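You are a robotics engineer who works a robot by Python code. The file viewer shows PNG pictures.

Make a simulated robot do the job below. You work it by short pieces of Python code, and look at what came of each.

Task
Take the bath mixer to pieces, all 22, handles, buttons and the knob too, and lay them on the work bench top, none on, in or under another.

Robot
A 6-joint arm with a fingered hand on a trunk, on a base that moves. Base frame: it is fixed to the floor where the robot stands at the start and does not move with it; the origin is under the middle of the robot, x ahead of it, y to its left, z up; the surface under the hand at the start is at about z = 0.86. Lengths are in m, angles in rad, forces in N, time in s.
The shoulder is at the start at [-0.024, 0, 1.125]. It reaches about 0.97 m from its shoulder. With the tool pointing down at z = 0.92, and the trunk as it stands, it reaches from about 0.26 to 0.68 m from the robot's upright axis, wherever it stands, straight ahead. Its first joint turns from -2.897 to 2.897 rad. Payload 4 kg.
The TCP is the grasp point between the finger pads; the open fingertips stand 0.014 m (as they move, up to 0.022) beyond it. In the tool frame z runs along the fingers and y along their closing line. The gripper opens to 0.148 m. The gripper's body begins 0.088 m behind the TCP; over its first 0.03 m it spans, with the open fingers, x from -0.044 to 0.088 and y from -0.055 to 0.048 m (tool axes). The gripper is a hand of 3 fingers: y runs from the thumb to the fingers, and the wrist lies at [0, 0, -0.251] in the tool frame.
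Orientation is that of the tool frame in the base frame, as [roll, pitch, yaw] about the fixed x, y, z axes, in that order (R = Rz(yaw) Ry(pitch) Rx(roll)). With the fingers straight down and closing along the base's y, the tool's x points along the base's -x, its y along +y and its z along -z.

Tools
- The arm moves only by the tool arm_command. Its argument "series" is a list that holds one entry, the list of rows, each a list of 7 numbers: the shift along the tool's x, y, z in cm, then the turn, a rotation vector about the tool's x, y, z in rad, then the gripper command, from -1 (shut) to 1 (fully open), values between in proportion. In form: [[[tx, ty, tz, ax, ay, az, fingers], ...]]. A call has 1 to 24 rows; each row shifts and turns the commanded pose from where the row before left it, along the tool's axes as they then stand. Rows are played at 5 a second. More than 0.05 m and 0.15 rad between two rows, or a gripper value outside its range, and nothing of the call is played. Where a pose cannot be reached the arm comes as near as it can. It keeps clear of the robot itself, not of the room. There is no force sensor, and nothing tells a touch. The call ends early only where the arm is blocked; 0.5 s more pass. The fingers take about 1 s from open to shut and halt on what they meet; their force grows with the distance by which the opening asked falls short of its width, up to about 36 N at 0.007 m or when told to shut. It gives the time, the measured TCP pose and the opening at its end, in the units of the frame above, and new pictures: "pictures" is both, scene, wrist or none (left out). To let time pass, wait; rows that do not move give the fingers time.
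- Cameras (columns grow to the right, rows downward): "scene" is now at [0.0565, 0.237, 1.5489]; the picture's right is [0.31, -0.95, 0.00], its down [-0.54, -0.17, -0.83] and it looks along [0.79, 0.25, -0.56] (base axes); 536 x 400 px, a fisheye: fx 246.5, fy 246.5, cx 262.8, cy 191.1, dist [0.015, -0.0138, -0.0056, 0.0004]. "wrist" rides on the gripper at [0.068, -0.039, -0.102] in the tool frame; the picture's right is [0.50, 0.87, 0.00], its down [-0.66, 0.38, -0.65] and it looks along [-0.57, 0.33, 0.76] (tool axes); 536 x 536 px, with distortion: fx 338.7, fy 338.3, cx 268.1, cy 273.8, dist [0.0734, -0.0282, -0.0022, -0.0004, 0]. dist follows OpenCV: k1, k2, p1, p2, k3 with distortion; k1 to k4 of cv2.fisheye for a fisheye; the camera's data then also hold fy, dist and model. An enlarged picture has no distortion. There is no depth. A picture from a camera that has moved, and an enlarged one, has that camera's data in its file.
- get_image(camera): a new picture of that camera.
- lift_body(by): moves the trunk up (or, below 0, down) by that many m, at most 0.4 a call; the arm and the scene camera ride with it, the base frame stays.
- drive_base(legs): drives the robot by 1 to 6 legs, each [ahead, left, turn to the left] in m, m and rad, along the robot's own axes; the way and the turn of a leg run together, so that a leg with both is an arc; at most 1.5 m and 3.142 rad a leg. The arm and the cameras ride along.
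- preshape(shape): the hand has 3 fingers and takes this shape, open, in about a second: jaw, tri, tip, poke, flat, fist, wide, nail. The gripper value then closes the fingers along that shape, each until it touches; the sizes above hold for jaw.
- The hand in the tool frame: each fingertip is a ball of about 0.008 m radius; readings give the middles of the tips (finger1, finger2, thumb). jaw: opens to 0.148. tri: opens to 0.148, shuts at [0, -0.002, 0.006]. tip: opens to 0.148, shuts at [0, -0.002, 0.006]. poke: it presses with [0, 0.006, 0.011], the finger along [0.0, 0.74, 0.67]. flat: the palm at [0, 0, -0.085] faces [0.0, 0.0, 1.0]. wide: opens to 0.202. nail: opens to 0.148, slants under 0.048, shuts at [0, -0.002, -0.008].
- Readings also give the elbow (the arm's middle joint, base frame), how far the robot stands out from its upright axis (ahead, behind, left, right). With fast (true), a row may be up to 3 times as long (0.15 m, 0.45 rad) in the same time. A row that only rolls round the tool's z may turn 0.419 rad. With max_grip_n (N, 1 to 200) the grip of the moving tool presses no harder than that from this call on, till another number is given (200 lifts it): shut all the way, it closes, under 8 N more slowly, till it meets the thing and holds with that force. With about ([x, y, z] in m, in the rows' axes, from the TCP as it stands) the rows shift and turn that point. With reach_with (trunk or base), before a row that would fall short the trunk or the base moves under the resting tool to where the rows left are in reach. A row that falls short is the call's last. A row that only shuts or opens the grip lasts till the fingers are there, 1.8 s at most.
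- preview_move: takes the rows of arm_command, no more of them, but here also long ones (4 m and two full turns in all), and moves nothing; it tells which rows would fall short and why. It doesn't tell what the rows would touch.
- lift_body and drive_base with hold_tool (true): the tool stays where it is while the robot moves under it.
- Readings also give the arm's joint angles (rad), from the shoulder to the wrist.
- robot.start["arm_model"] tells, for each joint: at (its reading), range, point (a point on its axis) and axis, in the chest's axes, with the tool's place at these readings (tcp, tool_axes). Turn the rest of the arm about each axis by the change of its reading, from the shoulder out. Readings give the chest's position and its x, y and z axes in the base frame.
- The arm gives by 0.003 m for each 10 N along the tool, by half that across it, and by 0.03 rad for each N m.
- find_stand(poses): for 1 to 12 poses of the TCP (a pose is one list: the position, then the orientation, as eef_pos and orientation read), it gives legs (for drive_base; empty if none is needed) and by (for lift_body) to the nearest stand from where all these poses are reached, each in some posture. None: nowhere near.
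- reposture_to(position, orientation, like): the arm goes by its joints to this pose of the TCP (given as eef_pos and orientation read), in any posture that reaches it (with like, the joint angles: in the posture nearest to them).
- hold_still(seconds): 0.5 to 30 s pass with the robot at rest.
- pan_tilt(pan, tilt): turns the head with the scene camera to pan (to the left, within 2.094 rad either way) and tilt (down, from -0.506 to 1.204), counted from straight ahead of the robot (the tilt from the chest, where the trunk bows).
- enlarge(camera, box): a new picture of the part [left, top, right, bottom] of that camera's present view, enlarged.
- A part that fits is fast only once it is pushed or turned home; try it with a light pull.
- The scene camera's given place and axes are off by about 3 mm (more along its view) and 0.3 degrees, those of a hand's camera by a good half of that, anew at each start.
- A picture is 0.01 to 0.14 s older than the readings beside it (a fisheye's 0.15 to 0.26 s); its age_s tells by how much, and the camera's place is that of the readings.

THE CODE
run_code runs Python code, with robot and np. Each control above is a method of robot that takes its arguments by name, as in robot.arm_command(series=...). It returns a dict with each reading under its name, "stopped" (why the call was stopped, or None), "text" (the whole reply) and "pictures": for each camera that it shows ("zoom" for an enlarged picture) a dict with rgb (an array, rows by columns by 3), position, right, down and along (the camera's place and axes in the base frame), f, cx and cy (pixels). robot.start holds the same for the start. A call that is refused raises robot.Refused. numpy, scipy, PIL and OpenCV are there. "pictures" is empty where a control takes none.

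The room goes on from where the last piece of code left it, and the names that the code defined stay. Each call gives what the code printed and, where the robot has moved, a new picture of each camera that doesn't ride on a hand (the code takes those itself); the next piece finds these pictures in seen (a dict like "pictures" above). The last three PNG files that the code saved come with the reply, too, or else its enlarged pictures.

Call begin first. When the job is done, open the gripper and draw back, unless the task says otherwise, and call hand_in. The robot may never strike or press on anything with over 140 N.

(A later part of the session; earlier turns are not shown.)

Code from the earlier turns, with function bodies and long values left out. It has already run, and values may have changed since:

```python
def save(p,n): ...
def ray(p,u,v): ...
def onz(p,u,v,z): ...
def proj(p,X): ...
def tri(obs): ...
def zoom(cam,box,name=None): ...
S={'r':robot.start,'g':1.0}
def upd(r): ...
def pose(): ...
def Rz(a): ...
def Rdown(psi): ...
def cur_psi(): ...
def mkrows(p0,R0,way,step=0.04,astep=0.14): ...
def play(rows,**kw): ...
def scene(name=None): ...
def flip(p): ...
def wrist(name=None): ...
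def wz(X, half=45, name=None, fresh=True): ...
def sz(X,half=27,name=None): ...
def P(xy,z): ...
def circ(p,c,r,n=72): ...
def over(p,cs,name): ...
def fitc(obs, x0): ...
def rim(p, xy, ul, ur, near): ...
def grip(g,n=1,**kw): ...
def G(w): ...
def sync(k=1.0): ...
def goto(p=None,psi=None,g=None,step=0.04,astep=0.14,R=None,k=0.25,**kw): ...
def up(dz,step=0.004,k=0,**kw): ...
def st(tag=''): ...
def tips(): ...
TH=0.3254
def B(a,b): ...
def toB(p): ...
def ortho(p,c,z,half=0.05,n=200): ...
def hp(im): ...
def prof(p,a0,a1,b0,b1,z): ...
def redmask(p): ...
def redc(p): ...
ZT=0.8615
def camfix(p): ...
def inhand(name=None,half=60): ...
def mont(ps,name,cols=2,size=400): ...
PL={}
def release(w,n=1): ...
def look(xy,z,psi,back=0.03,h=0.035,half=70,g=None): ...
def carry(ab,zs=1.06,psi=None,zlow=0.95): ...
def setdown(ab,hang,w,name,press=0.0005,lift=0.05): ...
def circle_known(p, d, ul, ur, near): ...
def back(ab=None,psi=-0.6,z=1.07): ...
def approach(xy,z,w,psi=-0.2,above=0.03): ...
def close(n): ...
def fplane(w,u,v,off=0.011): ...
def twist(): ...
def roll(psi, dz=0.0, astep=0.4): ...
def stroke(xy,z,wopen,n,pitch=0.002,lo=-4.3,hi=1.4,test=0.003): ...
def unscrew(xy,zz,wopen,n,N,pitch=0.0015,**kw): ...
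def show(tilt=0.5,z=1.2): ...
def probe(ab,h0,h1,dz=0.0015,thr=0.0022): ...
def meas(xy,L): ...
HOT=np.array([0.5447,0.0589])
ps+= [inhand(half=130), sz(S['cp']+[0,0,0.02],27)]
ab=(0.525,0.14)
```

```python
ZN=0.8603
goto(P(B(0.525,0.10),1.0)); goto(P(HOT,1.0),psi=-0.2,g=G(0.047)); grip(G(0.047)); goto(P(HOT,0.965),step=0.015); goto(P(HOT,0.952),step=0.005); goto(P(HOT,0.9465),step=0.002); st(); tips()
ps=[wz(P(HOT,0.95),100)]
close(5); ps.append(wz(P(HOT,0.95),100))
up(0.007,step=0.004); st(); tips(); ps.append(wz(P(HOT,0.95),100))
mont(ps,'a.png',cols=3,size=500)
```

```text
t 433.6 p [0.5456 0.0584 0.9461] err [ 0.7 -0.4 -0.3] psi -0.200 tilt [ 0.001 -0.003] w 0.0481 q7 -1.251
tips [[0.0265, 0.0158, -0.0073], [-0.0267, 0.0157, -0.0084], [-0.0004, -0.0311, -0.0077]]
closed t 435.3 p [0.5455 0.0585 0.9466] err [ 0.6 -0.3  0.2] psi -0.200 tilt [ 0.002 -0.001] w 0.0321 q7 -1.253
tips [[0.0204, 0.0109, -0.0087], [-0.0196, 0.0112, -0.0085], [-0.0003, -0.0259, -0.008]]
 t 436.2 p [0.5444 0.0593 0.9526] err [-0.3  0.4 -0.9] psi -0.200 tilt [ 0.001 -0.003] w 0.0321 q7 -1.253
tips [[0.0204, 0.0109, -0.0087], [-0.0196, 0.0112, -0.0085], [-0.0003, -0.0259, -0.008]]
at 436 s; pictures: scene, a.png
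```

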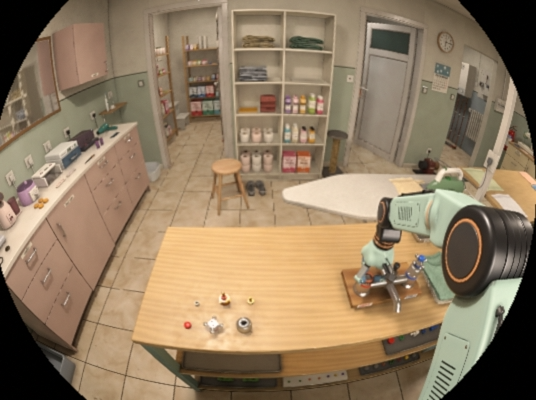

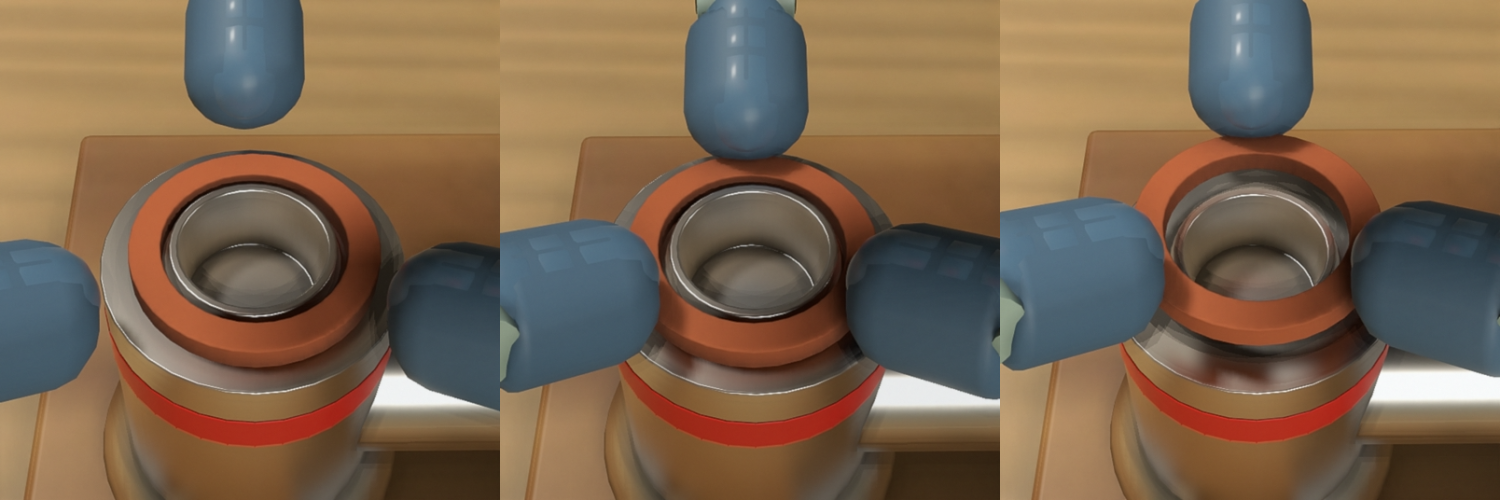

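```python
ab=(0.44,0.17)
up(0.012,step=0.008); goto(P(B(0.52,-0.02),0.95),step=0.025); goto(P(B(*ab),0.88),step=0.03); st(); ps=[inhand(half=110)]
goto(P(B(*ab),0.866),step=0.008); goto(P(B(*ab),ZN+0.0003),step=0.003,k=0); st(); ps.append(inhand(half=110))
release(0.047); up(0.03,step=0.008); ps.append(wz(P(B(*ab),0.863),110)); PL['hot washer']=ab
mont(ps,'a.png',cols=3)
```

```text
t 440.4 p [0.3617 0.3021 0.8806] err [-0.6  0.3  0.5] psi -0.201 tilt [-0.001  0.001] w 0.0322 q7 -0.592
 t 441.9 p [0.3619 0.3013 0.8613] err [-0.7 -0.4  0.7] psi -0.201 tilt [-0.001  0.003] w 0.0319 q7 -0.588
at 444 s; pictures: scene, a.png
```

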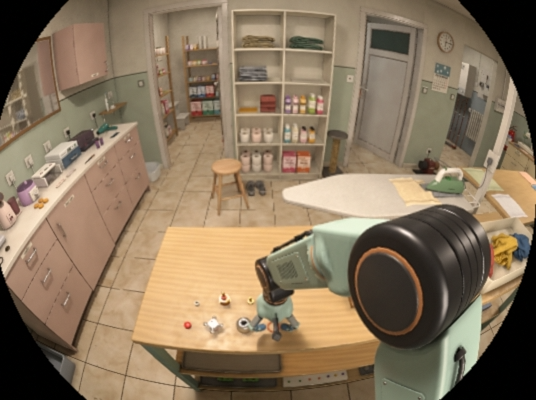

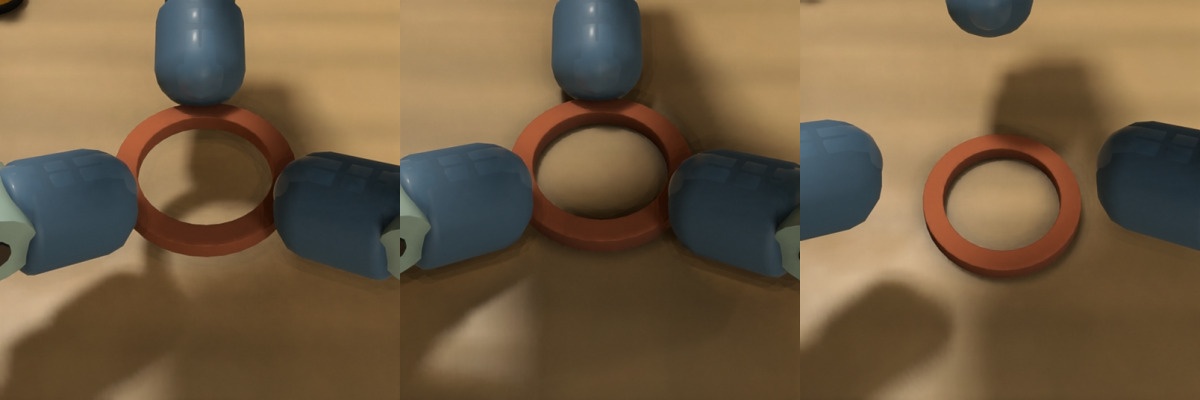

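```python
goto(P(B(0.44,0.15),0.98)); goto(P(B(0.47,0.0),1.08))
upd(robot.preshape(shape='tri')); S['g']=1
COLD=B(*(toB(HOT)+[0.003,-0.18]))
goto(P(B(0.48,-0.28),1.08),g=G(0.09))
a1=look(COLD,1.005,-0.2,back=0.04,h=0.05,half=65)
a2=look(COLD,1.005,1.37,back=0.04,h=0.05,half=65); st()
mont([a1,a2],'b.png',size=536)
for ab in [(0.61,0.25),(0.58,0.36),(0.68,0.1),(0.66,0.2)]:
    rows=mkrows(S['cp'],S['cR'],[(P(B(*ab),0.88),Rdown(0.5),S['g'])],step=0.1,astep=0.3)
    print(ab,robot.preview_move(series=[rows])['text'][:300])
```

```text
large error [-0.0044  0.0038  0.0015]
 t 453.3 p [ 0.6134 -0.1448  1.0565] err [-4.4  3.8  1.5] psi 1.208 tilt [-0.    -0.011] w 0.0902 q7 -3.009
(0.61, 0.25) would fall short: row 7 (row 7: the arm is stretched; short by 0.071 m and 0.105 rad; no clear posture reaches the last pose from here; it does with the base 0.071 m ahead and 0.071 to the left; it does with the tool turned by [0.471, -0.227, 0.0] rad about the base axes; with reach_with the robot l
(0.58, 0.36) would fall short: row 7, 8 (row 7: the arm is stretched; short by 0.026 m and 0.035 rad; no clear posture reaches the last pose from here; it does with the base 0.2 m ahead and 0.0 to the left; with reach_with the robot looks for a place from which the rows are in reach)
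fingertips at the last pose,
(0.68, 0.1) would fall short: row 4, 5 (row 4: the arm is stretched; short by 0.008 m and 0.017 rad; no clear posture reaches the last pose from here; it does with the base 0.2 m ahead and 0.0 to the left; it does with the tool turned by [0.175, -0.489, 0.0] rad about the base axes; with reach_with the robot lo
(0.66, 0.2) would fall short: row 5, 6 (row 5: the arm is stretched; short by 0.028 m and 0.035 rad; no clear posture reaches the last pose from here; it does with the base 0.2 m ahead and 0.0 to the left; it does with the tool turned by [0.175, -0.489, 0.0] rad about the base axes; with reach_with the robot lo
at 453 s; pictures: scene, b.png
```

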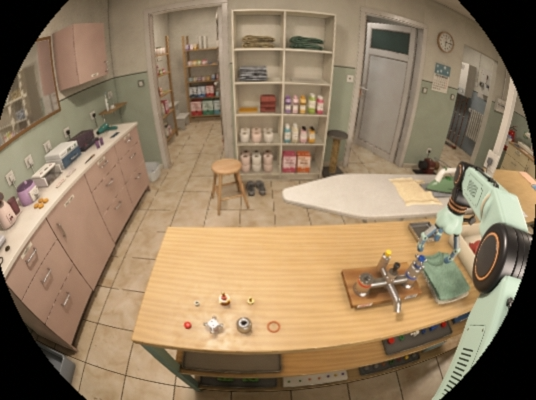

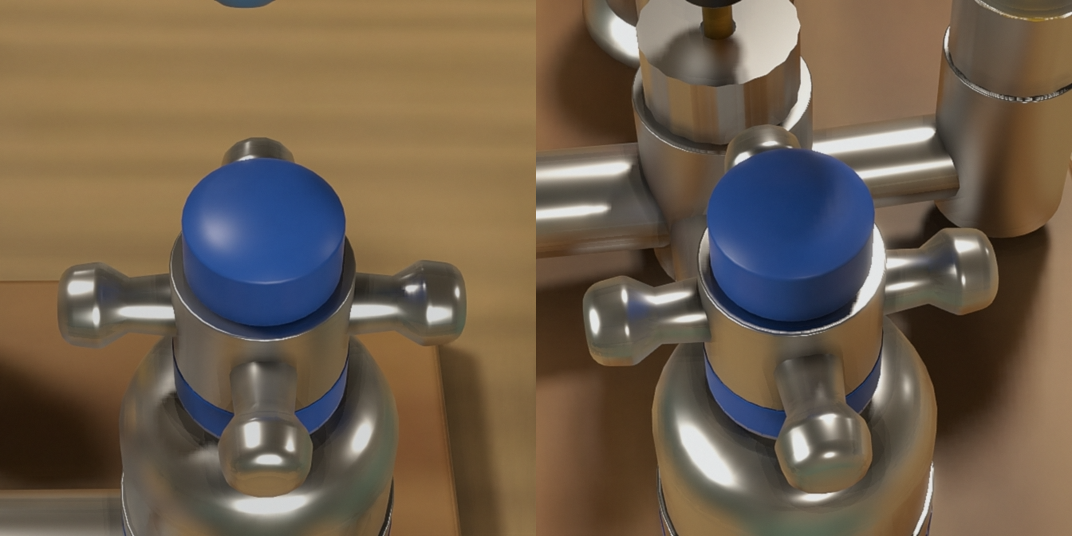

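```python
print(S['r']['text'][:400])
sync(1)
X,e=tri([(a1,263.5,221),(a2,255,214)]); print('btn',X,e); COLD=X[:2].copy()
meas(COLD,[('btn top',[(181,221),(346,221),(263,283)],[(171,214),(339,214),(255,279)]),('btn bot',[(184,262),(342,262),(263,326)],[(175,255),(335,255),(255,321)])])
print('spokes',tri([(a1,265,455),(a2,83,320)]),tri([(a1,440,302),(a2,287,450)]))
goto(P(COLD,1.06),psi=0.3); goto(P(COLD,1.05),psi=-0.2); st()
for ab in [(0.61,0.25),(0.58,0.36),(0.68,0.1),(0.66,0.2)]:
    rows=mkrows(S['cp'],S['cR'],[(P(B(*ab),0.88),Rdown(-0.2),S['g'])],step=0.1,astep=0.3)
    print(ab,robot.preview_move(series=[rows])['text'][:100])
```

```text
time: 453.3
eef_pos: [0.6134, -0.1448, 1.0565]
orientation: [-3.138, -0.01, -1.934]
gripper_width: 0.0902
shape: tri
fingertips: [[0.0455, 0.0275, 0.0056], [-0.0455, 0.0264, 0.0057], [0.0001, -0.0528, 0.0055]]
joint angles: [0.23, 0.723, 0.0, 0.932, 0.023, 1.356, -3.009]
elbow: [0.2755, -0.063, 1.3412]
out of reach, approached as far as the arm can: row 12 (row 12: joint 6 at its end (1 is at the 
btn [ 0.6038 -0.1103  1.0164] [0.0001, 0.0001]
btn top [0.0217, 1.0173, -0.0001] [0.0216, 1.0169, -0.0001]
btn bot [0.0215, 1.0079, -0.0001] [0.0214, 1.0074, -0.0002]
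spokes (array([ 0.5809, -0.1182,  0.9979]), [0.0, 0.0]) (array([ 0.6116, -0.1341,  0.999 ]), [0.0001, 0.0001])
 t 456.2 p [ 0.6036 -0.1098  1.0495] err [-0.2  0.4 -0.4] psi -0.205 tilt [-0.003  0.   ] w 0.0902 q7 -1.552
(0.61, 0.25) every row is in reach
fingertips at the last pose, as now bent (base frame): [[0.458, 0.467, 0.874],
(0.58, 0.36) every row is in reach
fingertips at the last pose, as now bent (base frame): [[0.394, 0.562, 0.874],
(0.68, 0.1) every row is in reach
fingertips at the last pose, as now bent (base frame): [[0.573, 0.348, 0.874],
(0.66, 0.2) every row is in reach
fingertips at the last pose, as now bent (base frame): [[0.521, 0.436, 0.874],
at 456 s; pictures: scene
```

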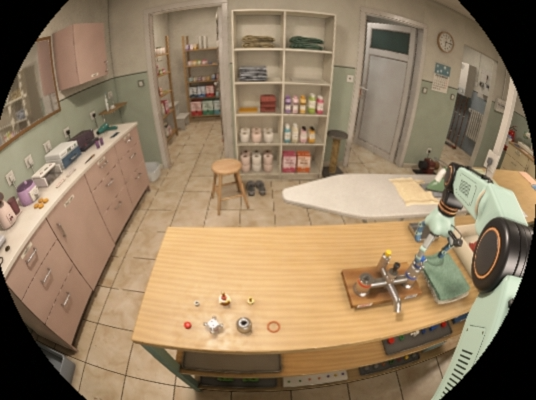

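```python
def play(rows,**kw):
    r=None
    for i in range(0,len(rows),24):
        r=upd(robot.arm_command(series=[rows[i:i+24]],**kw))
        if 'out of reach' in r['text'] and not r.get('stopped'): r['stopped']='out of reach'
        if r.get('stopped'): break
    return r
approach(COLD,1.0195,0.036); ps=[wz(P(COLD,1.01),80)]
close(12); ps.append(wz(P(COLD,1.01),80))
up(0.006,step=0.002); st(); ps.append(wz(P(COLD,1.01),80))
up(0.008,step=0.004,max_grip_n=4); st(); ps.append(wz(P(COLD,1.015),80))
mont(ps,'a.png',cols=4,size=350)
```

```text
at t 459.1 p [ 0.6035 -0.1106  1.0201] err [-0.2 -0.2  0.5] psi -0.202 tilt [0.005 0.003] w 0.0358 q7 -1.559
closed t 460.8 p [ 0.6033 -0.1098  1.0195] err [-0.4  0.6 -0.1] psi -0.202 tilt [0.003 0.003] w 0.0174 q7 -1.559
tips [[0.0124, 0.0076, 0.0067], [-0.0139, 0.0092, 0.0065], [-0.0001, -0.017, 0.0061]]
 t 461.8 p [ 0.6046 -0.1102  1.0244] err [ 0.8  0.1 -1.1] psi -0.202 tilt [0.003 0.003] w 0.0169 q7 -1.56
 t 462.8 p [ 0.6039 -0.1108  1.0333] err [ 0.1 -0.5 -0.2] psi -0.202 tilt [0.005 0.003] w 0.0176 q7 -1.559
at 463 s; pictures: scene, a.png
```

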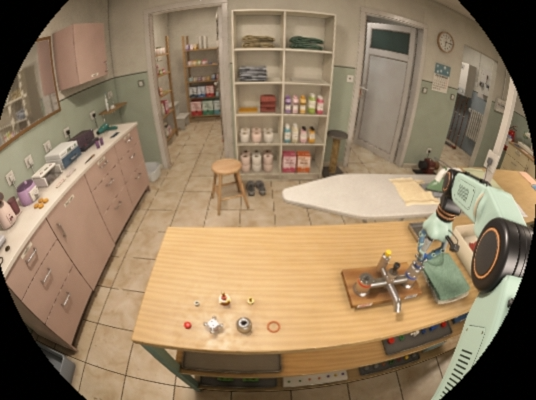

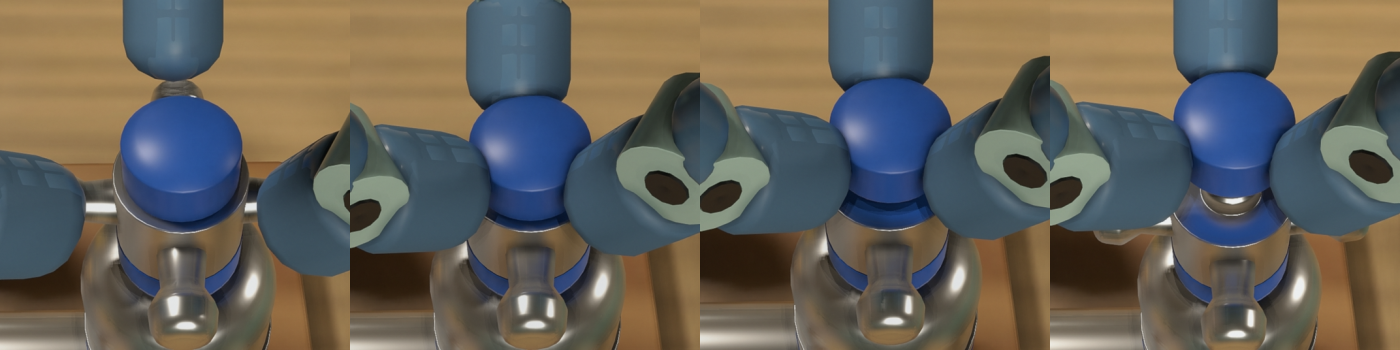

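```python
SZ={'red button':(0.011,0.012),'hot handle':(0.029,0.032),'hot shroud':(0.022,0.036),'hot sleeve':(0.008,0.013),'hot headgear':(0.017,0.064),'hot jumper':(0.01,0.03),'hot washer':(0.019,0.004)}
def clear(ab,psi,w,hang=0.014):
    best=1
    for k in range(3):
        az=psi+0.5236-TH+k*2.0944; e=np.array([np.cos(az),np.sin(az)])
        for t in np.linspace(0,2,13):
            r=w/2+np.interp(t,[0,1,2],[0.008,0.024,0.034]); h=hang-0.014+np.interp(t,[0,1,2],[0.008,0.033,0.062]); c=np.array(ab)+r*e
            for n,q in PL.items():
                R_,H=SZ[n]; d=np.hypot(max(np.linalg.norm(c-q)-R_,0),max(h-H,0))-0.012; best=min(best,d)
            # board
            d=np.hypot(np.hypot(max(0.475-c[0],c[0]-0.625,0),max(c[1]+0.07,-0.35-c[1],0)),max(h-0.02,0))-0.012; best=min(best,d)
    return best
def bestpsi(ab,w,hang=0.014,c=None):
    c=S['psi'] if c is None else c
    L=[(min(clear(ab,a,w,hang),0.02)-0.002*abs(a-c),a) for a in c+np.linspace(-1.05,1.05,22)]
    a=max(L)[1]; print('psi',round(a,2),'clear',round(clear(ab,a,w,hang),4)); return float(a)
def path(pts,psi=None,step=0.035,**kw):
    # several waypoints in one go; the roll is spread over the whole way
    p0,R0=S['cp'],S['cR']; a0=S['psi']; psi=a0 if psi is None else psi
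    pts=[np.array(p,float) for p in pts]; L=np.cumsum([np.linalg.norm(b-a) for a,b in zip([p0]+pts,pts)])
    way=[(p,Rdown(a0+(psi-a0)*l/L[-1]),S['g']) for p,l in zip(pts,L)]
    r=play(mkrows(p0,R0,way,step,0.14),**kw); S['cp'],S['cR']=way[-1][0].copy(),way[-1][1].copy(); S['psi']=psi; S['goal']=pts[-1].copy()
    if r.get('stopped'): sync(1); print(r['text']); raise RuntimeError('stopped')
    e=pose()[0]-S['cp']
    if np.linalg.norm(e)<0.006: sync(0.25)
    else: print('large error',e)
def carry(ab,zs=1.06,w=0.04,hang=0.014,psi=None,zlow=None):
    g=S['goal']; zs=max(zs,g[2]); psi=bestpsi(ab,w,hang) if psi is None else psi
    zlow=ZT+hang+0.025 if zlow is None else zlow
    pts=[P(g,zs)] if zs>g[2]+0.002 else []
    if ab[1]>0.03: pts+=[P(B(0.52,-0.03),zs),P(B(*ab),ZT+hang+0.085)]
    else: pts+=[P(B(*ab),zs)]
    path(pts,psi); goto(P(B(*ab),zlow),step=0.025)
ab=(0.59,0.345)
carry(ab,zs=1.05,w=0.034); ps=setdown(ab,0.012,0.034,'blue button',lift=0.04); SZ['blue button']=SZ['red button']
mont(ps,'a.png',cols=3,size=350)
```

```text
psi -0.05 clear 0.0205
down t 470.0 p [0.4479 0.5154 0.8746] err [-0.8 -0.1 -0.9] psi -0.047 tilt [-0.    -0.003] w 0.018 q7 -0.654
at 473 s; pictures: scene, a.png
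```

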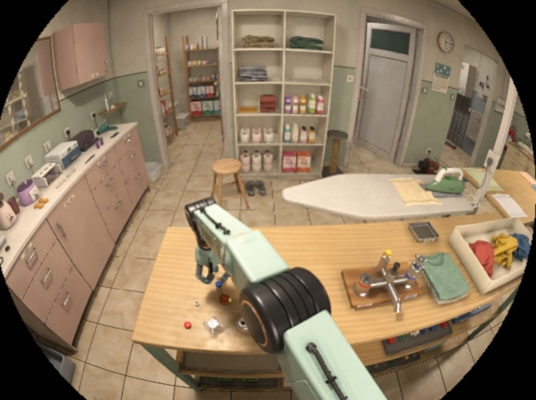

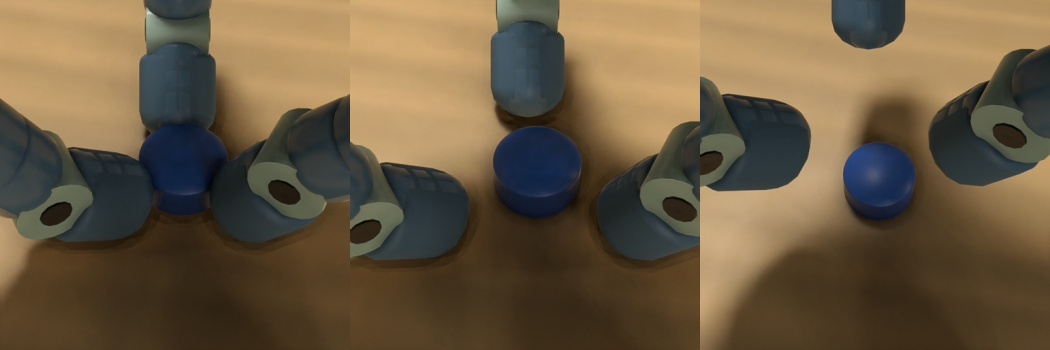

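```python
def back(to=None,z=1.07,psi=-0.2,w=None):
    g=S['goal']; pts=[]
    if g[2]<0.96: pts.append(P(g,0.96))
    if toB(g)[1]>0.05: pts.append(P(B(0.52,0.0),z))
    else: pts.append(P(g,z))
    if to is not None: pts.append(P(to,z))
    path(pts,psi)
back(COLD,z=1.06)
far=np.array([np.cos(0.3236),np.sin(0.3236)])
approach(COLD-0.002*far,1.0035,0.074,above=0.035); ps=[wz(P(COLD,0.995),110)]
close(20); grip(-1,3); st(); tips(); ps.append(wz(P(COLD,0.995),110))
mont(ps,'a.png',size=500)
```

```text
at t 480.7 p [ 0.6004 -0.1108  1.0039] err [-1.1  0.1  0.3] psi -0.200 tilt [-0.001  0.001] w 0.0745 q7 -1.56
closed t 483.8 p [ 0.6015 -0.111   1.0031] err [-0.  -0.1 -0.5] psi -0.202 tilt [-0.    -0.001] w 0.0304 q7 -1.56
tips [[0.0131, 0.0064, 0.0046], [-0.0318, 0.0189, 0.0052], [-0.0001, -0.0184, 0.0045]]
 t 484.5 p [ 0.6015 -0.1109  1.0032] err [-0.   0.  -0.4] psi -0.202 tilt [-0.    -0.001] w 0.0304 q7 -1.56
tips [[0.0131, 0.0064, 0.0046], [-0.0318, 0.0189, 0.0052], [-0.0001, -0.0184, 0.0045]]
at 485 s; pictures: scene, a.png
```

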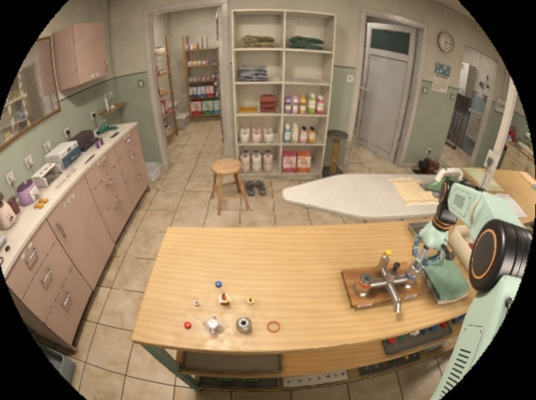

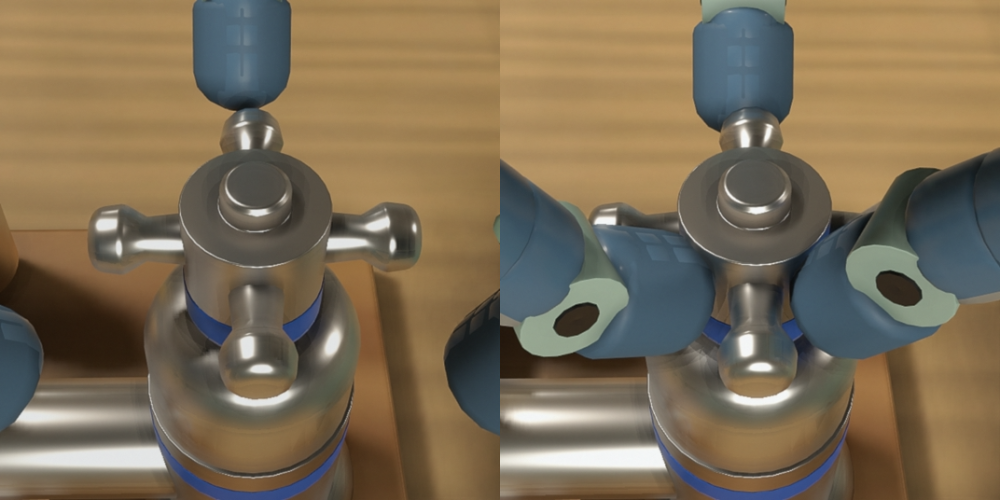

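```python
ps=[]
for i in range(5):
    up(0.002,step=0.002); st()
    if i in(2,4): ps.append(wz(P(COLD,0.995),110))
tips(); mont(ps,'a.png',size=500)
```

```text
t 485.2 p [ 0.6016 -0.111   1.0036] err [-0.3 -0.  -1.9] psi -0.200 tilt [-0.001 -0.   ] w 0.0298 q7 -1.56
 t 485.9 p [ 0.6014 -0.1115  1.0024] err [-0.5 -0.5 -5.1] psi -0.200 tilt [-0.004 -0.001] w 0.0294 q7 -1.56
large error [-0.0004 -0.0005 -0.0069]
 t 486.3 p [ 0.6015 -0.1115  1.0026] err [-0.4 -0.5 -6.9] psi -0.202 tilt [-0.004 -0.001] w 0.0294 q7 -1.56
 t 487.2 p [ 0.6023 -0.1113  1.0112] err [ 0.4 -0.3 -0.3] psi -0.199 tilt [ 0.001 -0.001] w 0.0296 q7 -1.56
 t 487.8 p [ 0.6016 -0.1104  1.0129] err [-0.3  0.6 -0.6] psi -0.199 tilt [ 0.001 -0.001] w 0.03 q7 -1.56
tips [[0.0131, 0.0064, 0.0046], [-0.0318, 0.0184, 0.0041], [0.0007, -0.0175, 0.0052]]
at 488 s; pictures: scene, a.png
```

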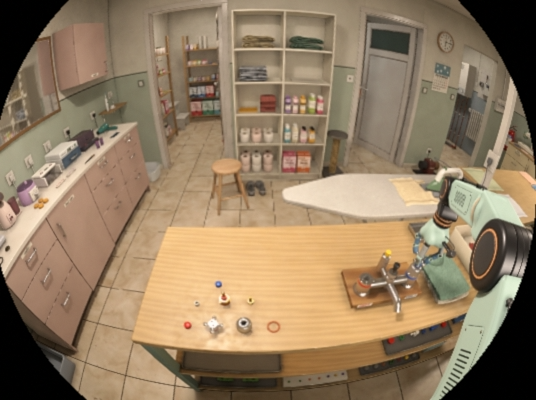

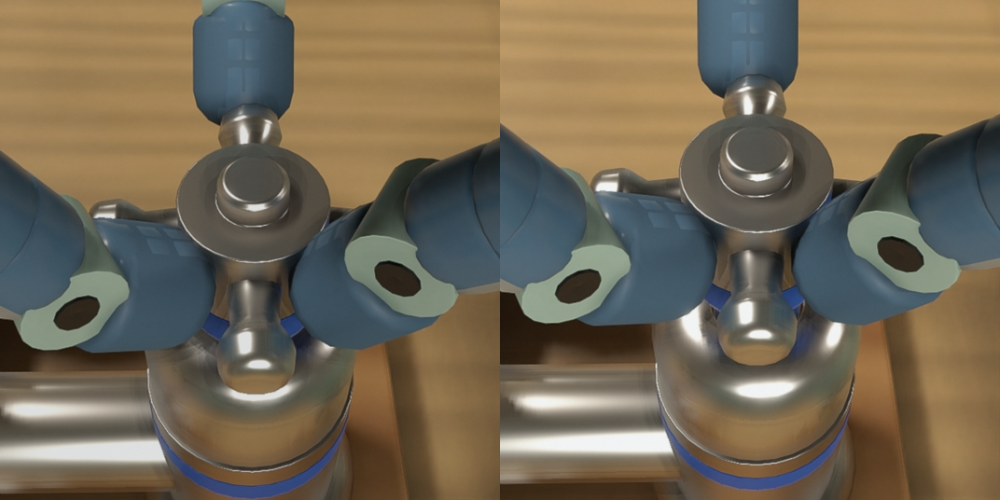

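```python
up(0.012,step=0.004,max_grip_n=8); st(); ps=[inhand(half=110)]
up(0.028,step=0.007); st(); tips(); ps+=[inhand(half=110),sz(P(COLD,1.01),22)]
mont(ps,'a.png',cols=3,size=450)
```

```text
t 489.1 p [ 0.6038 -0.1107  1.0259] err [1.9 0.3 0.4] psi -0.199 tilt [0.001 0.   ] w 0.0302 q7 -1.56
 t 490.5 p [ 0.6023 -0.1107  1.0542] err [0.4 0.3 0.7] psi -0.199 tilt [-0.001 -0.   ] w 0.0304 q7 -1.56
tips [[0.0144, 0.0068, 0.005], [-0.0329, 0.0183, 0.0056], [0.0003, -0.0178, 0.0063]]
at 491 s; pictures: scene, a.png
```

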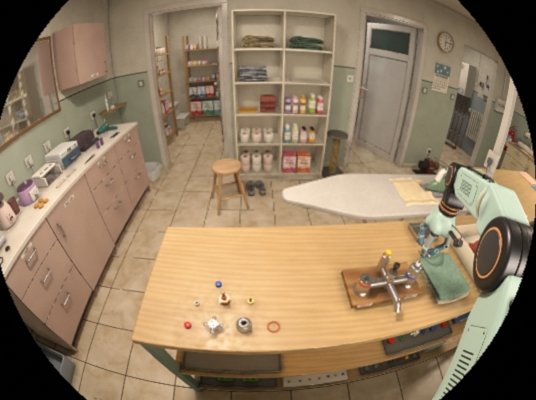

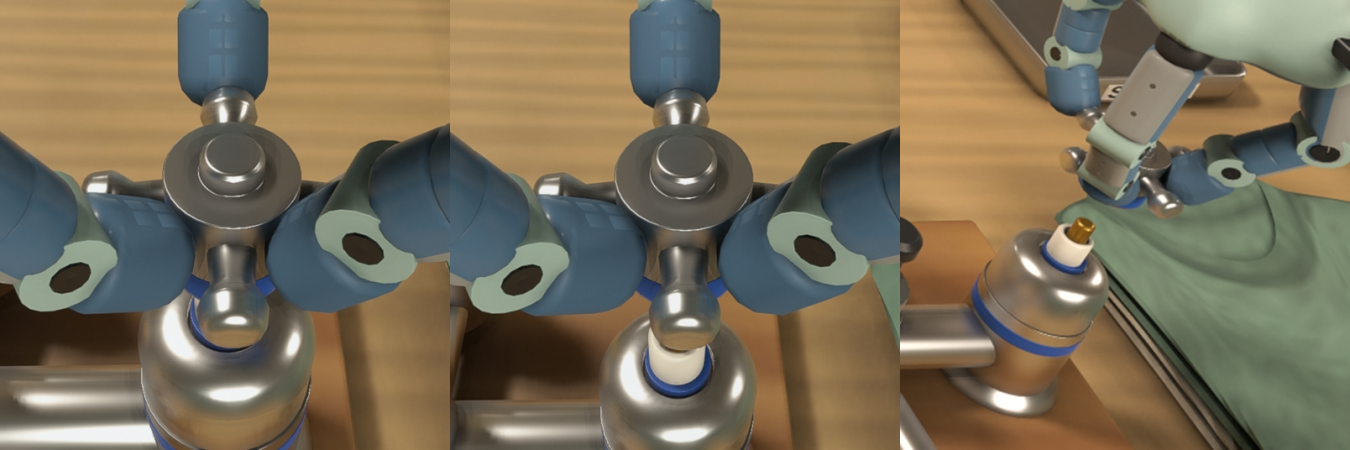

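```python
ab=(0.62,0.255)
carry(ab,zs=1.06,w=0.076,hang=0.022); ps=setdown(ab,0.022,0.076,'cold handle',lift=0.05); SZ['cold handle']=SZ['hot handle']
back(COLD,z=1.06)
a1=look(COLD,0.99,-0.2,back=0.03,h=0.05,half=60,g=G(0.08))
a2=look(COLD,0.99,1.1,back=0.03,h=0.05,half=60)
mont(ps,'a.png',cols=3,size=350); mont([a1,a2],'b.png',size=536)
```

```text
psi -0.15 clear 0.0254
down t 497.2 p [0.5066 0.4408 0.8847] err [0.7 1.  1.7] psi -0.148 tilt [0.002 0.005] w 0.0304 q7 -0.693
at 507 s; pictures: scene, a.png, b.png
```

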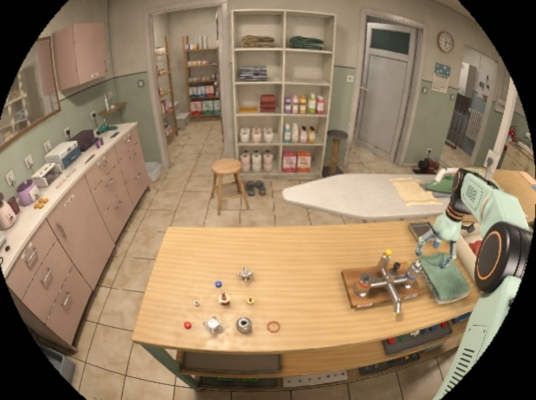

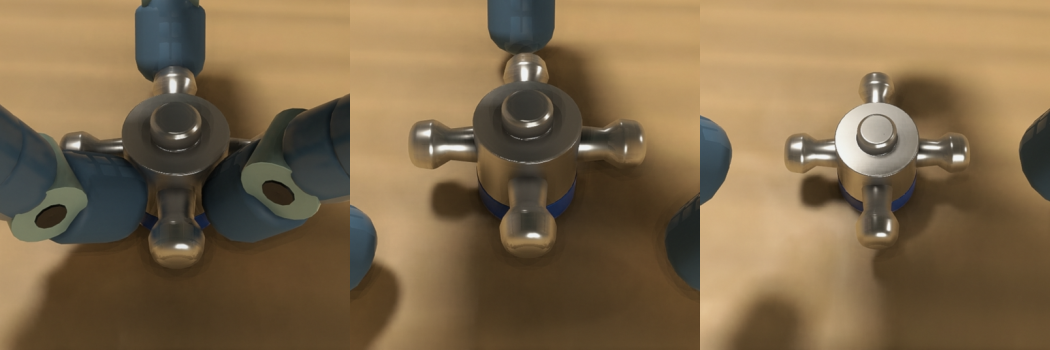

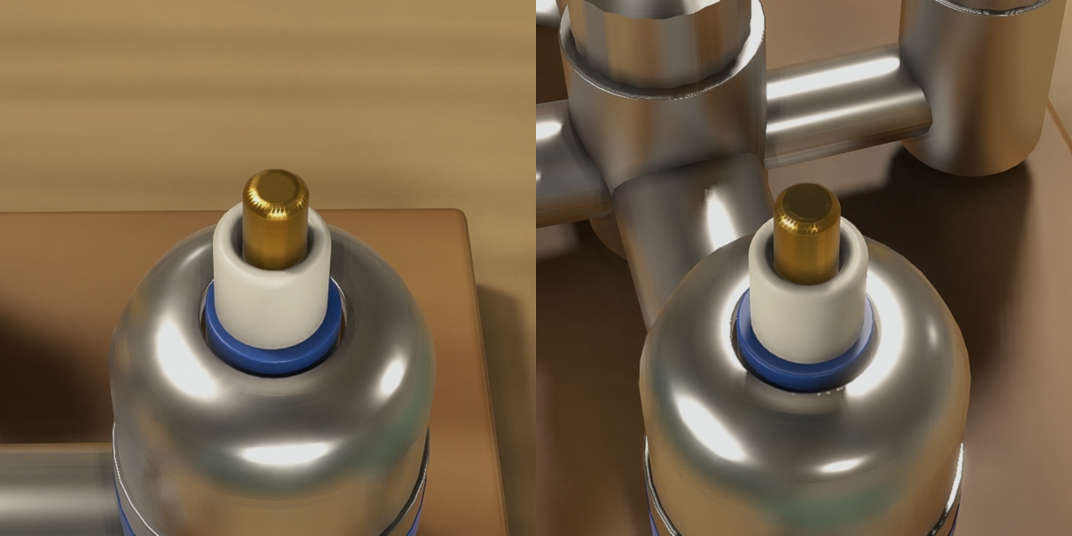

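```python
X,e=tri([(a1,275,188),(a2,271,202)]); print('spindle top',X,e); COLD=X[:2].copy()
approach(COLD,0.967,0.062,above=0.06); ps=[wz(P(COLD,0.97),110)]
close(7)
up(0.005,step=0.002); st(); ps.append(wz(P(COLD,0.97),110))
assert pose()[0][2]-S['cp'][2]>-0.003
up(0.012,step=0.004); st(); ps.append(inhand(half=120))
mont(ps,'a.png',cols=3,size=450)
```

```text
spindle top [ 0.6045 -0.1109  1.0047] [0.0004, 0.0004]
at t 513.0 p [ 0.6036 -0.1109  0.9668] err [-0.7  0.  -0.1] psi -0.204 tilt [-0.002 -0.002] w 0.0623 q7 -1.555
closed t 514.8 p [ 0.6038 -0.1108  0.9665] err [-0.5  0.1 -0.4] psi -0.204 tilt [-0.002 -0.002] w 0.0424 q7 -1.555
tips [[0.0241, 0.0129, 0.005], [-0.0243, 0.0132, 0.006], [0.0003, -0.0288, 0.0044]]
 t 515.9 p [ 0.6041 -0.1095  0.9721] err [-0.4  1.4  0.1] psi -0.196 tilt [-0.002  0.001] w 0.0426 q7 -1.564
 t 516.9 p [ 0.6038 -0.1109  0.9833] err [-0.7  0.  -0.7] psi -0.196 tilt [-0.002  0.001] w 0.0426 q7 -1.564
at 517 s; pictures: scene, a.png
```

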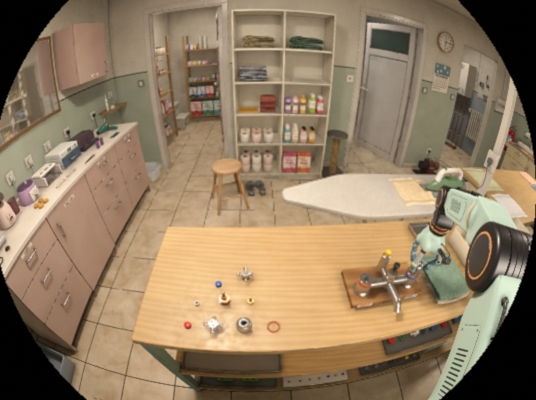

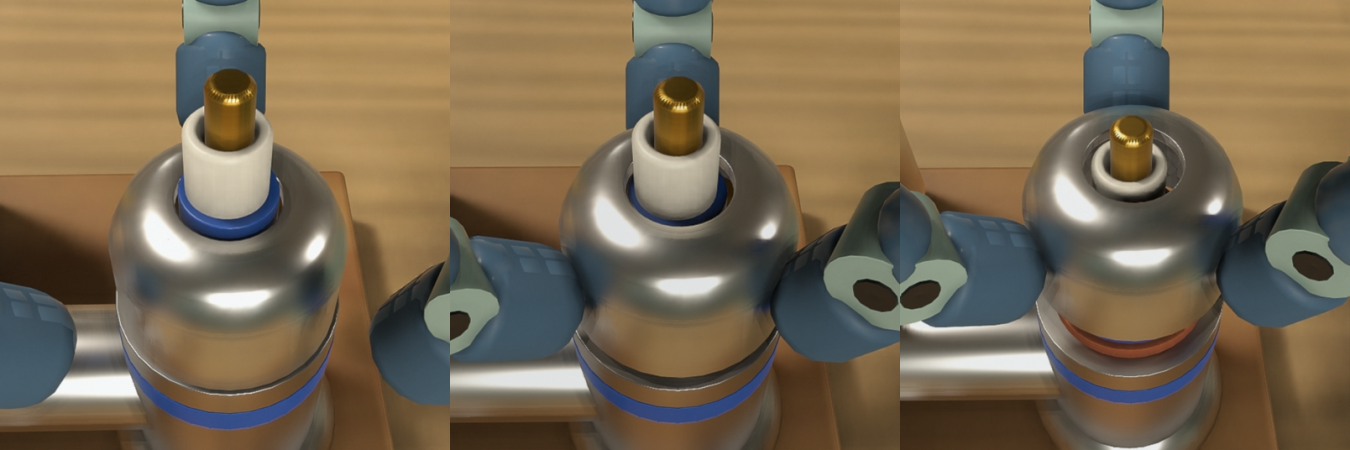

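```python
up(0.016,step=0.005); up(0.045,step=0.008)
ab=(0.635,0.165)
carry(ab,zs=1.06,w=0.06,hang=0.02); ps=setdown(ab,0.0198,0.06,'cold shroud',lift=0.06); SZ['cold shroud']=SZ['hot shroud']
back(COLD,z=1.06)
approach(COLD,0.992,0.032); ps.append(wz(P(COLD,0.985),80))
close(6); ps.append(wz(P(COLD,0.985),80))
up(0.006,step=0.002); st(); ps.append(wz(P(COLD,0.985),80))
mont(ps,'a.png',cols=3)
```

```text
psi 0.15 clear 0.021
down t 525.9 p [0.5497 0.3596 0.8806] err [ 0.8  0.3 -0.2] psi 0.150 tilt [-0.002 -0.001] w 0.042 q7 -1.124
at t 535.9 p [ 0.6045 -0.111   0.9913] err [ 0.  -0.1 -0.5] psi -0.201 tilt [ 0.001 -0.002] w 0.0324 q7 -1.559
closed t 537.8 p [ 0.6046 -0.111   0.991 ] err [ 0.1 -0.1 -0.8] psi -0.201 tilt [ 0.001 -0.002] w 0.0115 q7 -1.559
tips [[0.0124, 0.0063, 0.0061], [-0.0111, 0.0053, 0.0056], [0.0006, -0.0142, 0.0067]]
 t 538.8 p [ 0.6049 -0.1102  0.9979] err [ 0.4  0.7 -0.1] psi -0.201 tilt [ 0.003 -0.002] w 0.0115 q7 -1.559
at 539 s; pictures: scene, a.png
```

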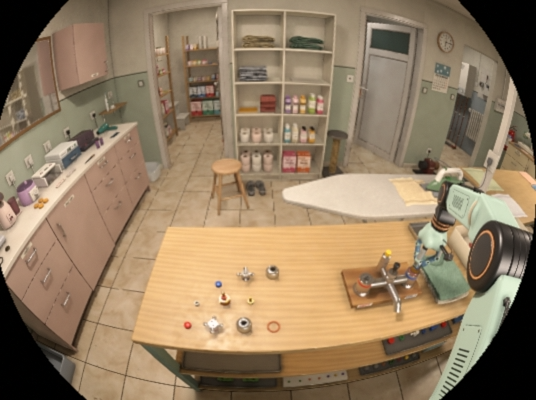

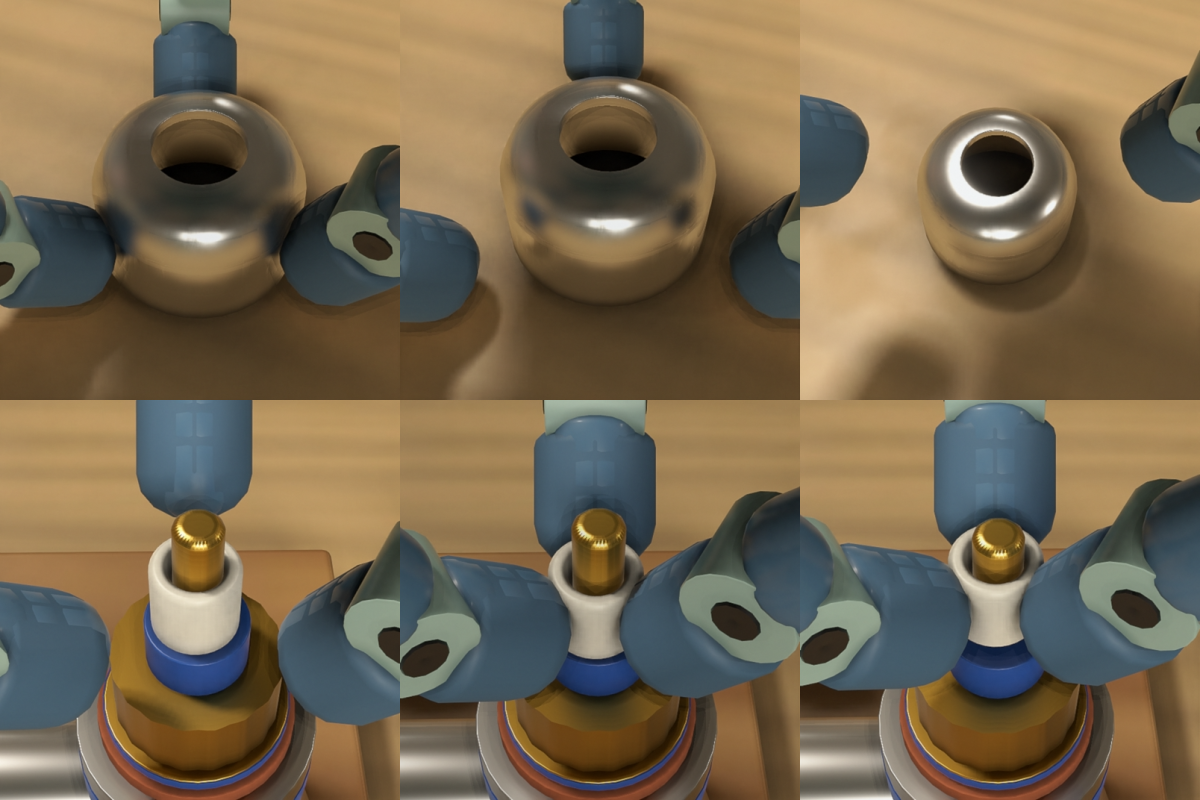

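```python
up(0.01,step=0.004,max_grip_n=4); up(0.025,step=0.006); ps=[inhand(half=80)]
ab=(0.54,0.16)
carry(ab,zs=1.05,w=0.03); ps+=setdown(ab,0.011,0.03,'cold sleeve',lift=0.04)[1:]; SZ['cold sleeve']=SZ['hot sleeve']
back(COLD,z=1.06,psi=-1.5); roll(-4.6)
approach(COLD,0.9695,0.046,psi=-4.6,above=0.055); ps.append(wz(P(COLD,0.965),80))
close(25)
for a in [-4.3,-4.1,-3.9,-3.7]:
    goto(psi=a,astep=0.1,k=0); st(); print('   twist',twist())
    if a in(-4.3,-3.7): ps.append(wz(P(COLD,0.963),80))
mont(ps,'a.png',cols=3)
```

```text
psi 0.05 clear 0.0208
down t 547.5 p [0.4612 0.3242 0.8759] err [ 0.7 -0.   0.4] psi 0.050 tilt [-0.002  0.002] w 0.0129 q7 -0.963
at t 559.8 p [ 0.6056 -0.1109  0.9696] err [0.8 0.  0.1] psi -4.595 tilt [0.001 0.003] w 0.0454 q7 2.833
closed t 562.8 p [ 0.6056 -0.1108  0.9694] err [ 0.8  0.1 -0.1] psi -4.595 tilt [0.    0.003] w 0.027 q7 2.833
tips [[0.0186, 0.0096, 0.0057], [-0.0165, 0.0087, 0.006], [0.0001, -0.0188, 0.0054]]
 t 563.9 p [ 0.6056 -0.1112  0.9694] err [ 0.8 -0.3 -0.1] psi -4.303 tilt [ 0.003 -0.004] w 0.0265 q7 2.546
   twist [0.23 0.26 0.01]
 t 564.9 p [ 0.6047 -0.1105  0.9693] err [-0.1  0.4 -0.2] psi -4.104 tilt [ 0.002 -0.001] w 0.0263 q7 2.347
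   twist [0.14 0.22 0.01]
 t 565.7 p [ 0.6016 -0.1092  0.9699] err [-3.2  1.7  0.4] psi -3.899 tilt [-0.003 -0.001] w 0.0258 q7 2.142
   twist [-0.36 -0.47  0.  ]
 t 566.5 p [ 0.6052 -0.1102  0.9696] err [0.4 0.7 0.1] psi -3.700 tilt [-0.001 -0.006] w 0.0261 q7 1.944
   twist [-0.14 -0.18  0.  ]
at 567 s; pictures: scene, a.png
```

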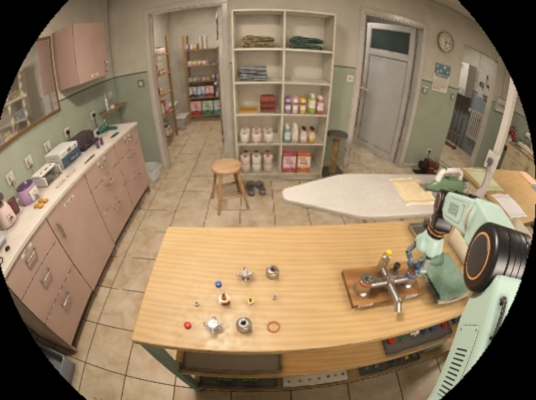

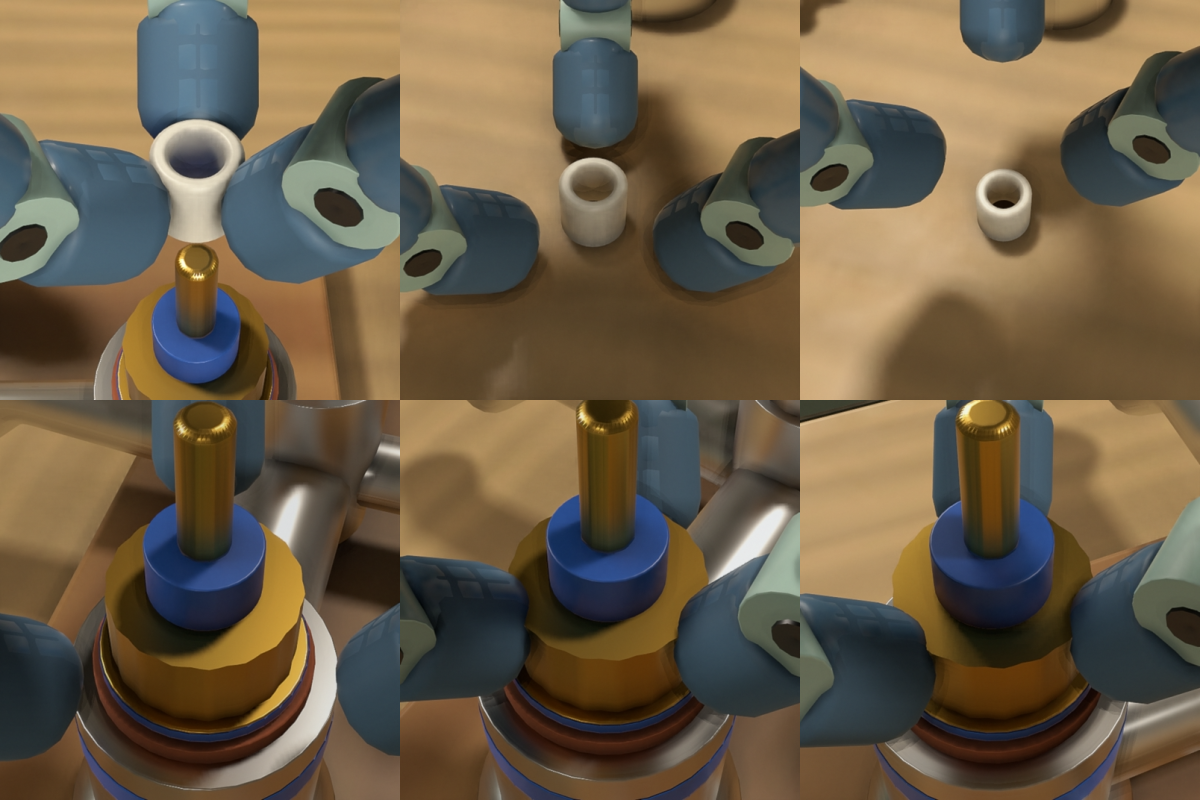

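```python
ps=[]
for a in [-3.5,-3.35,-3.2]:
    goto(psi=a,astep=0.1,k=0,max_grip_n=13); st(); print('   twist',twist()); ps.append(wz(P(COLD,0.963),70))
mont(ps,'a.png',cols=3,size=450)
```

```text
t 567.6 p [ 0.6043 -0.1108  0.9699] err [-0.5  0.1  0.4] psi -3.502 tilt [-0.003 -0.008] w 0.0257 q7 1.747
   twist [ 0.03  0.05 -0.03]
 t 569.2 p [ 0.6044 -0.1111  0.9699] err [-0.4 -0.2  0.4] psi -3.349 tilt [-0.001 -0.006] w 0.0258 q7 1.593
   twist [ 0.06 -0.01 -0.03]
 t 570.1 p [ 0.6043 -0.1112  0.9698] err [-0.5 -0.3  0.3] psi -3.205 tilt [-0.    -0.007] w 0.0263 q7 1.447
   twist [ 0.06 -0.01  0.01]
at 570 s; pictures: scene, a.png
```

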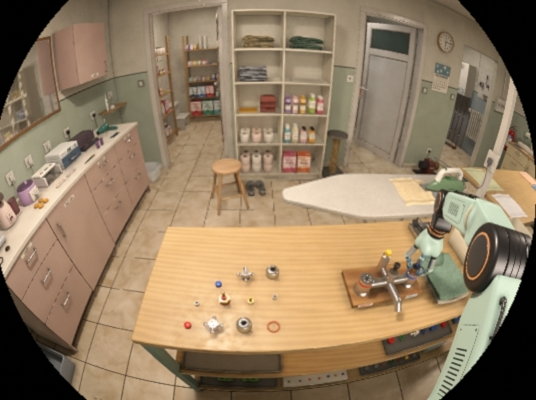

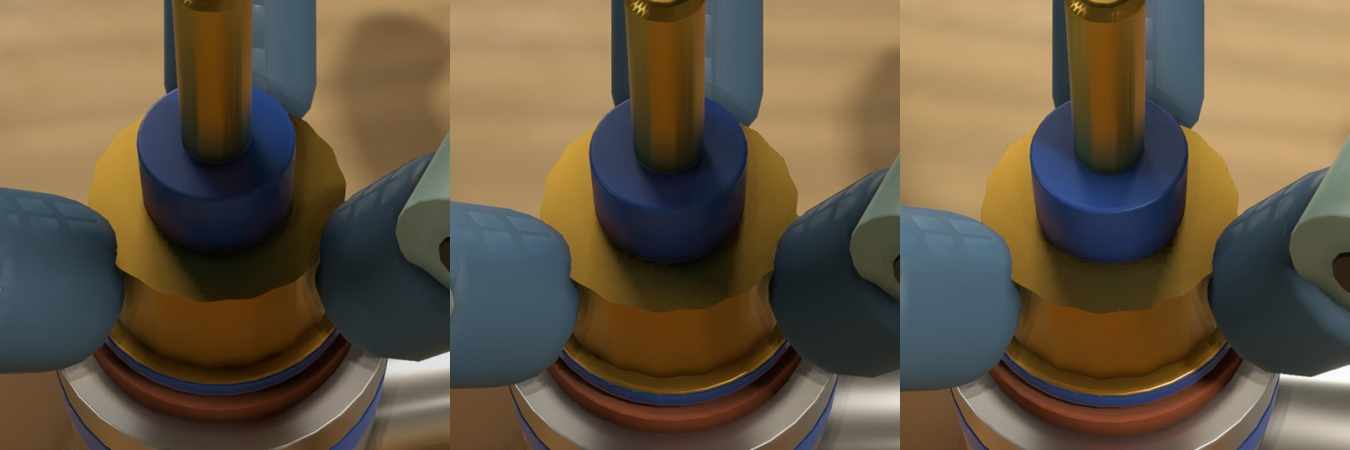

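```python
roll(1.1,dz=0.001); st()
zz,ps,free=unscrew(COLD,0.9705,0.044,12,4,lo=-4.6,hi=1.1)
mont(ps,'a.png',cols=3,size=400)
```

```text
t 577.0 p [ 0.6066 -0.1118  0.9715] err [ 1.8 -0.9  1. ] psi 1.101 tilt [ 0.006 -0.007] w 0.0272 q7 -2.859
turned t 594.2 p [ 0.6054 -0.1095  0.9698] err [ 0.9  1.4 -2.1] psi 1.110 tilt [ 0.009 -0.006] w 0.0252 q7 -2.866
test t 595.1 p [ 0.6051 -0.1095  0.9702] err [ 0.6  1.4 -4.7] psi 1.110 tilt [ 0.007 -0.005] w 0.0254 q7 -2.866
rise in turn 0.0009, in test 0.0004 [-0.11 -0.02  0.  ]
turned t 611.7 p [ 0.6033 -0.1113  0.9707] err [-1.2 -0.4 -2.5] psi 1.114 tilt [-0.    -0.002] w 0.0282 q7 -2.871
test t 612.6 p [ 0.6037 -0.1105  0.9715] err [-0.8  0.4 -4.7] psi 1.113 tilt [-0.004 -0.   ] w 0.0281 q7 -2.871
rise in turn 0.0020, in test 0.0008 [ 0.03 -0.01  0.  ]
turned t 629.2 p [ 0.6062 -0.1113  0.9744] err [ 1.7 -0.4 -0.2] psi 1.110 tilt [ 0.    -0.003] w 0.0261 q7 -2.868
test t 630.1 p [ 0.606  -0.1121  0.9762] err [ 1.5 -1.2 -1.4] psi 1.110 tilt [ 0.    -0.003] w 0.0252 q7 -2.868
rise in turn 0.0009, in test 0.0018 [ 0.05 -0.06  0.  ]
maybe free
at 630 s; pictures: scene, a.png
```

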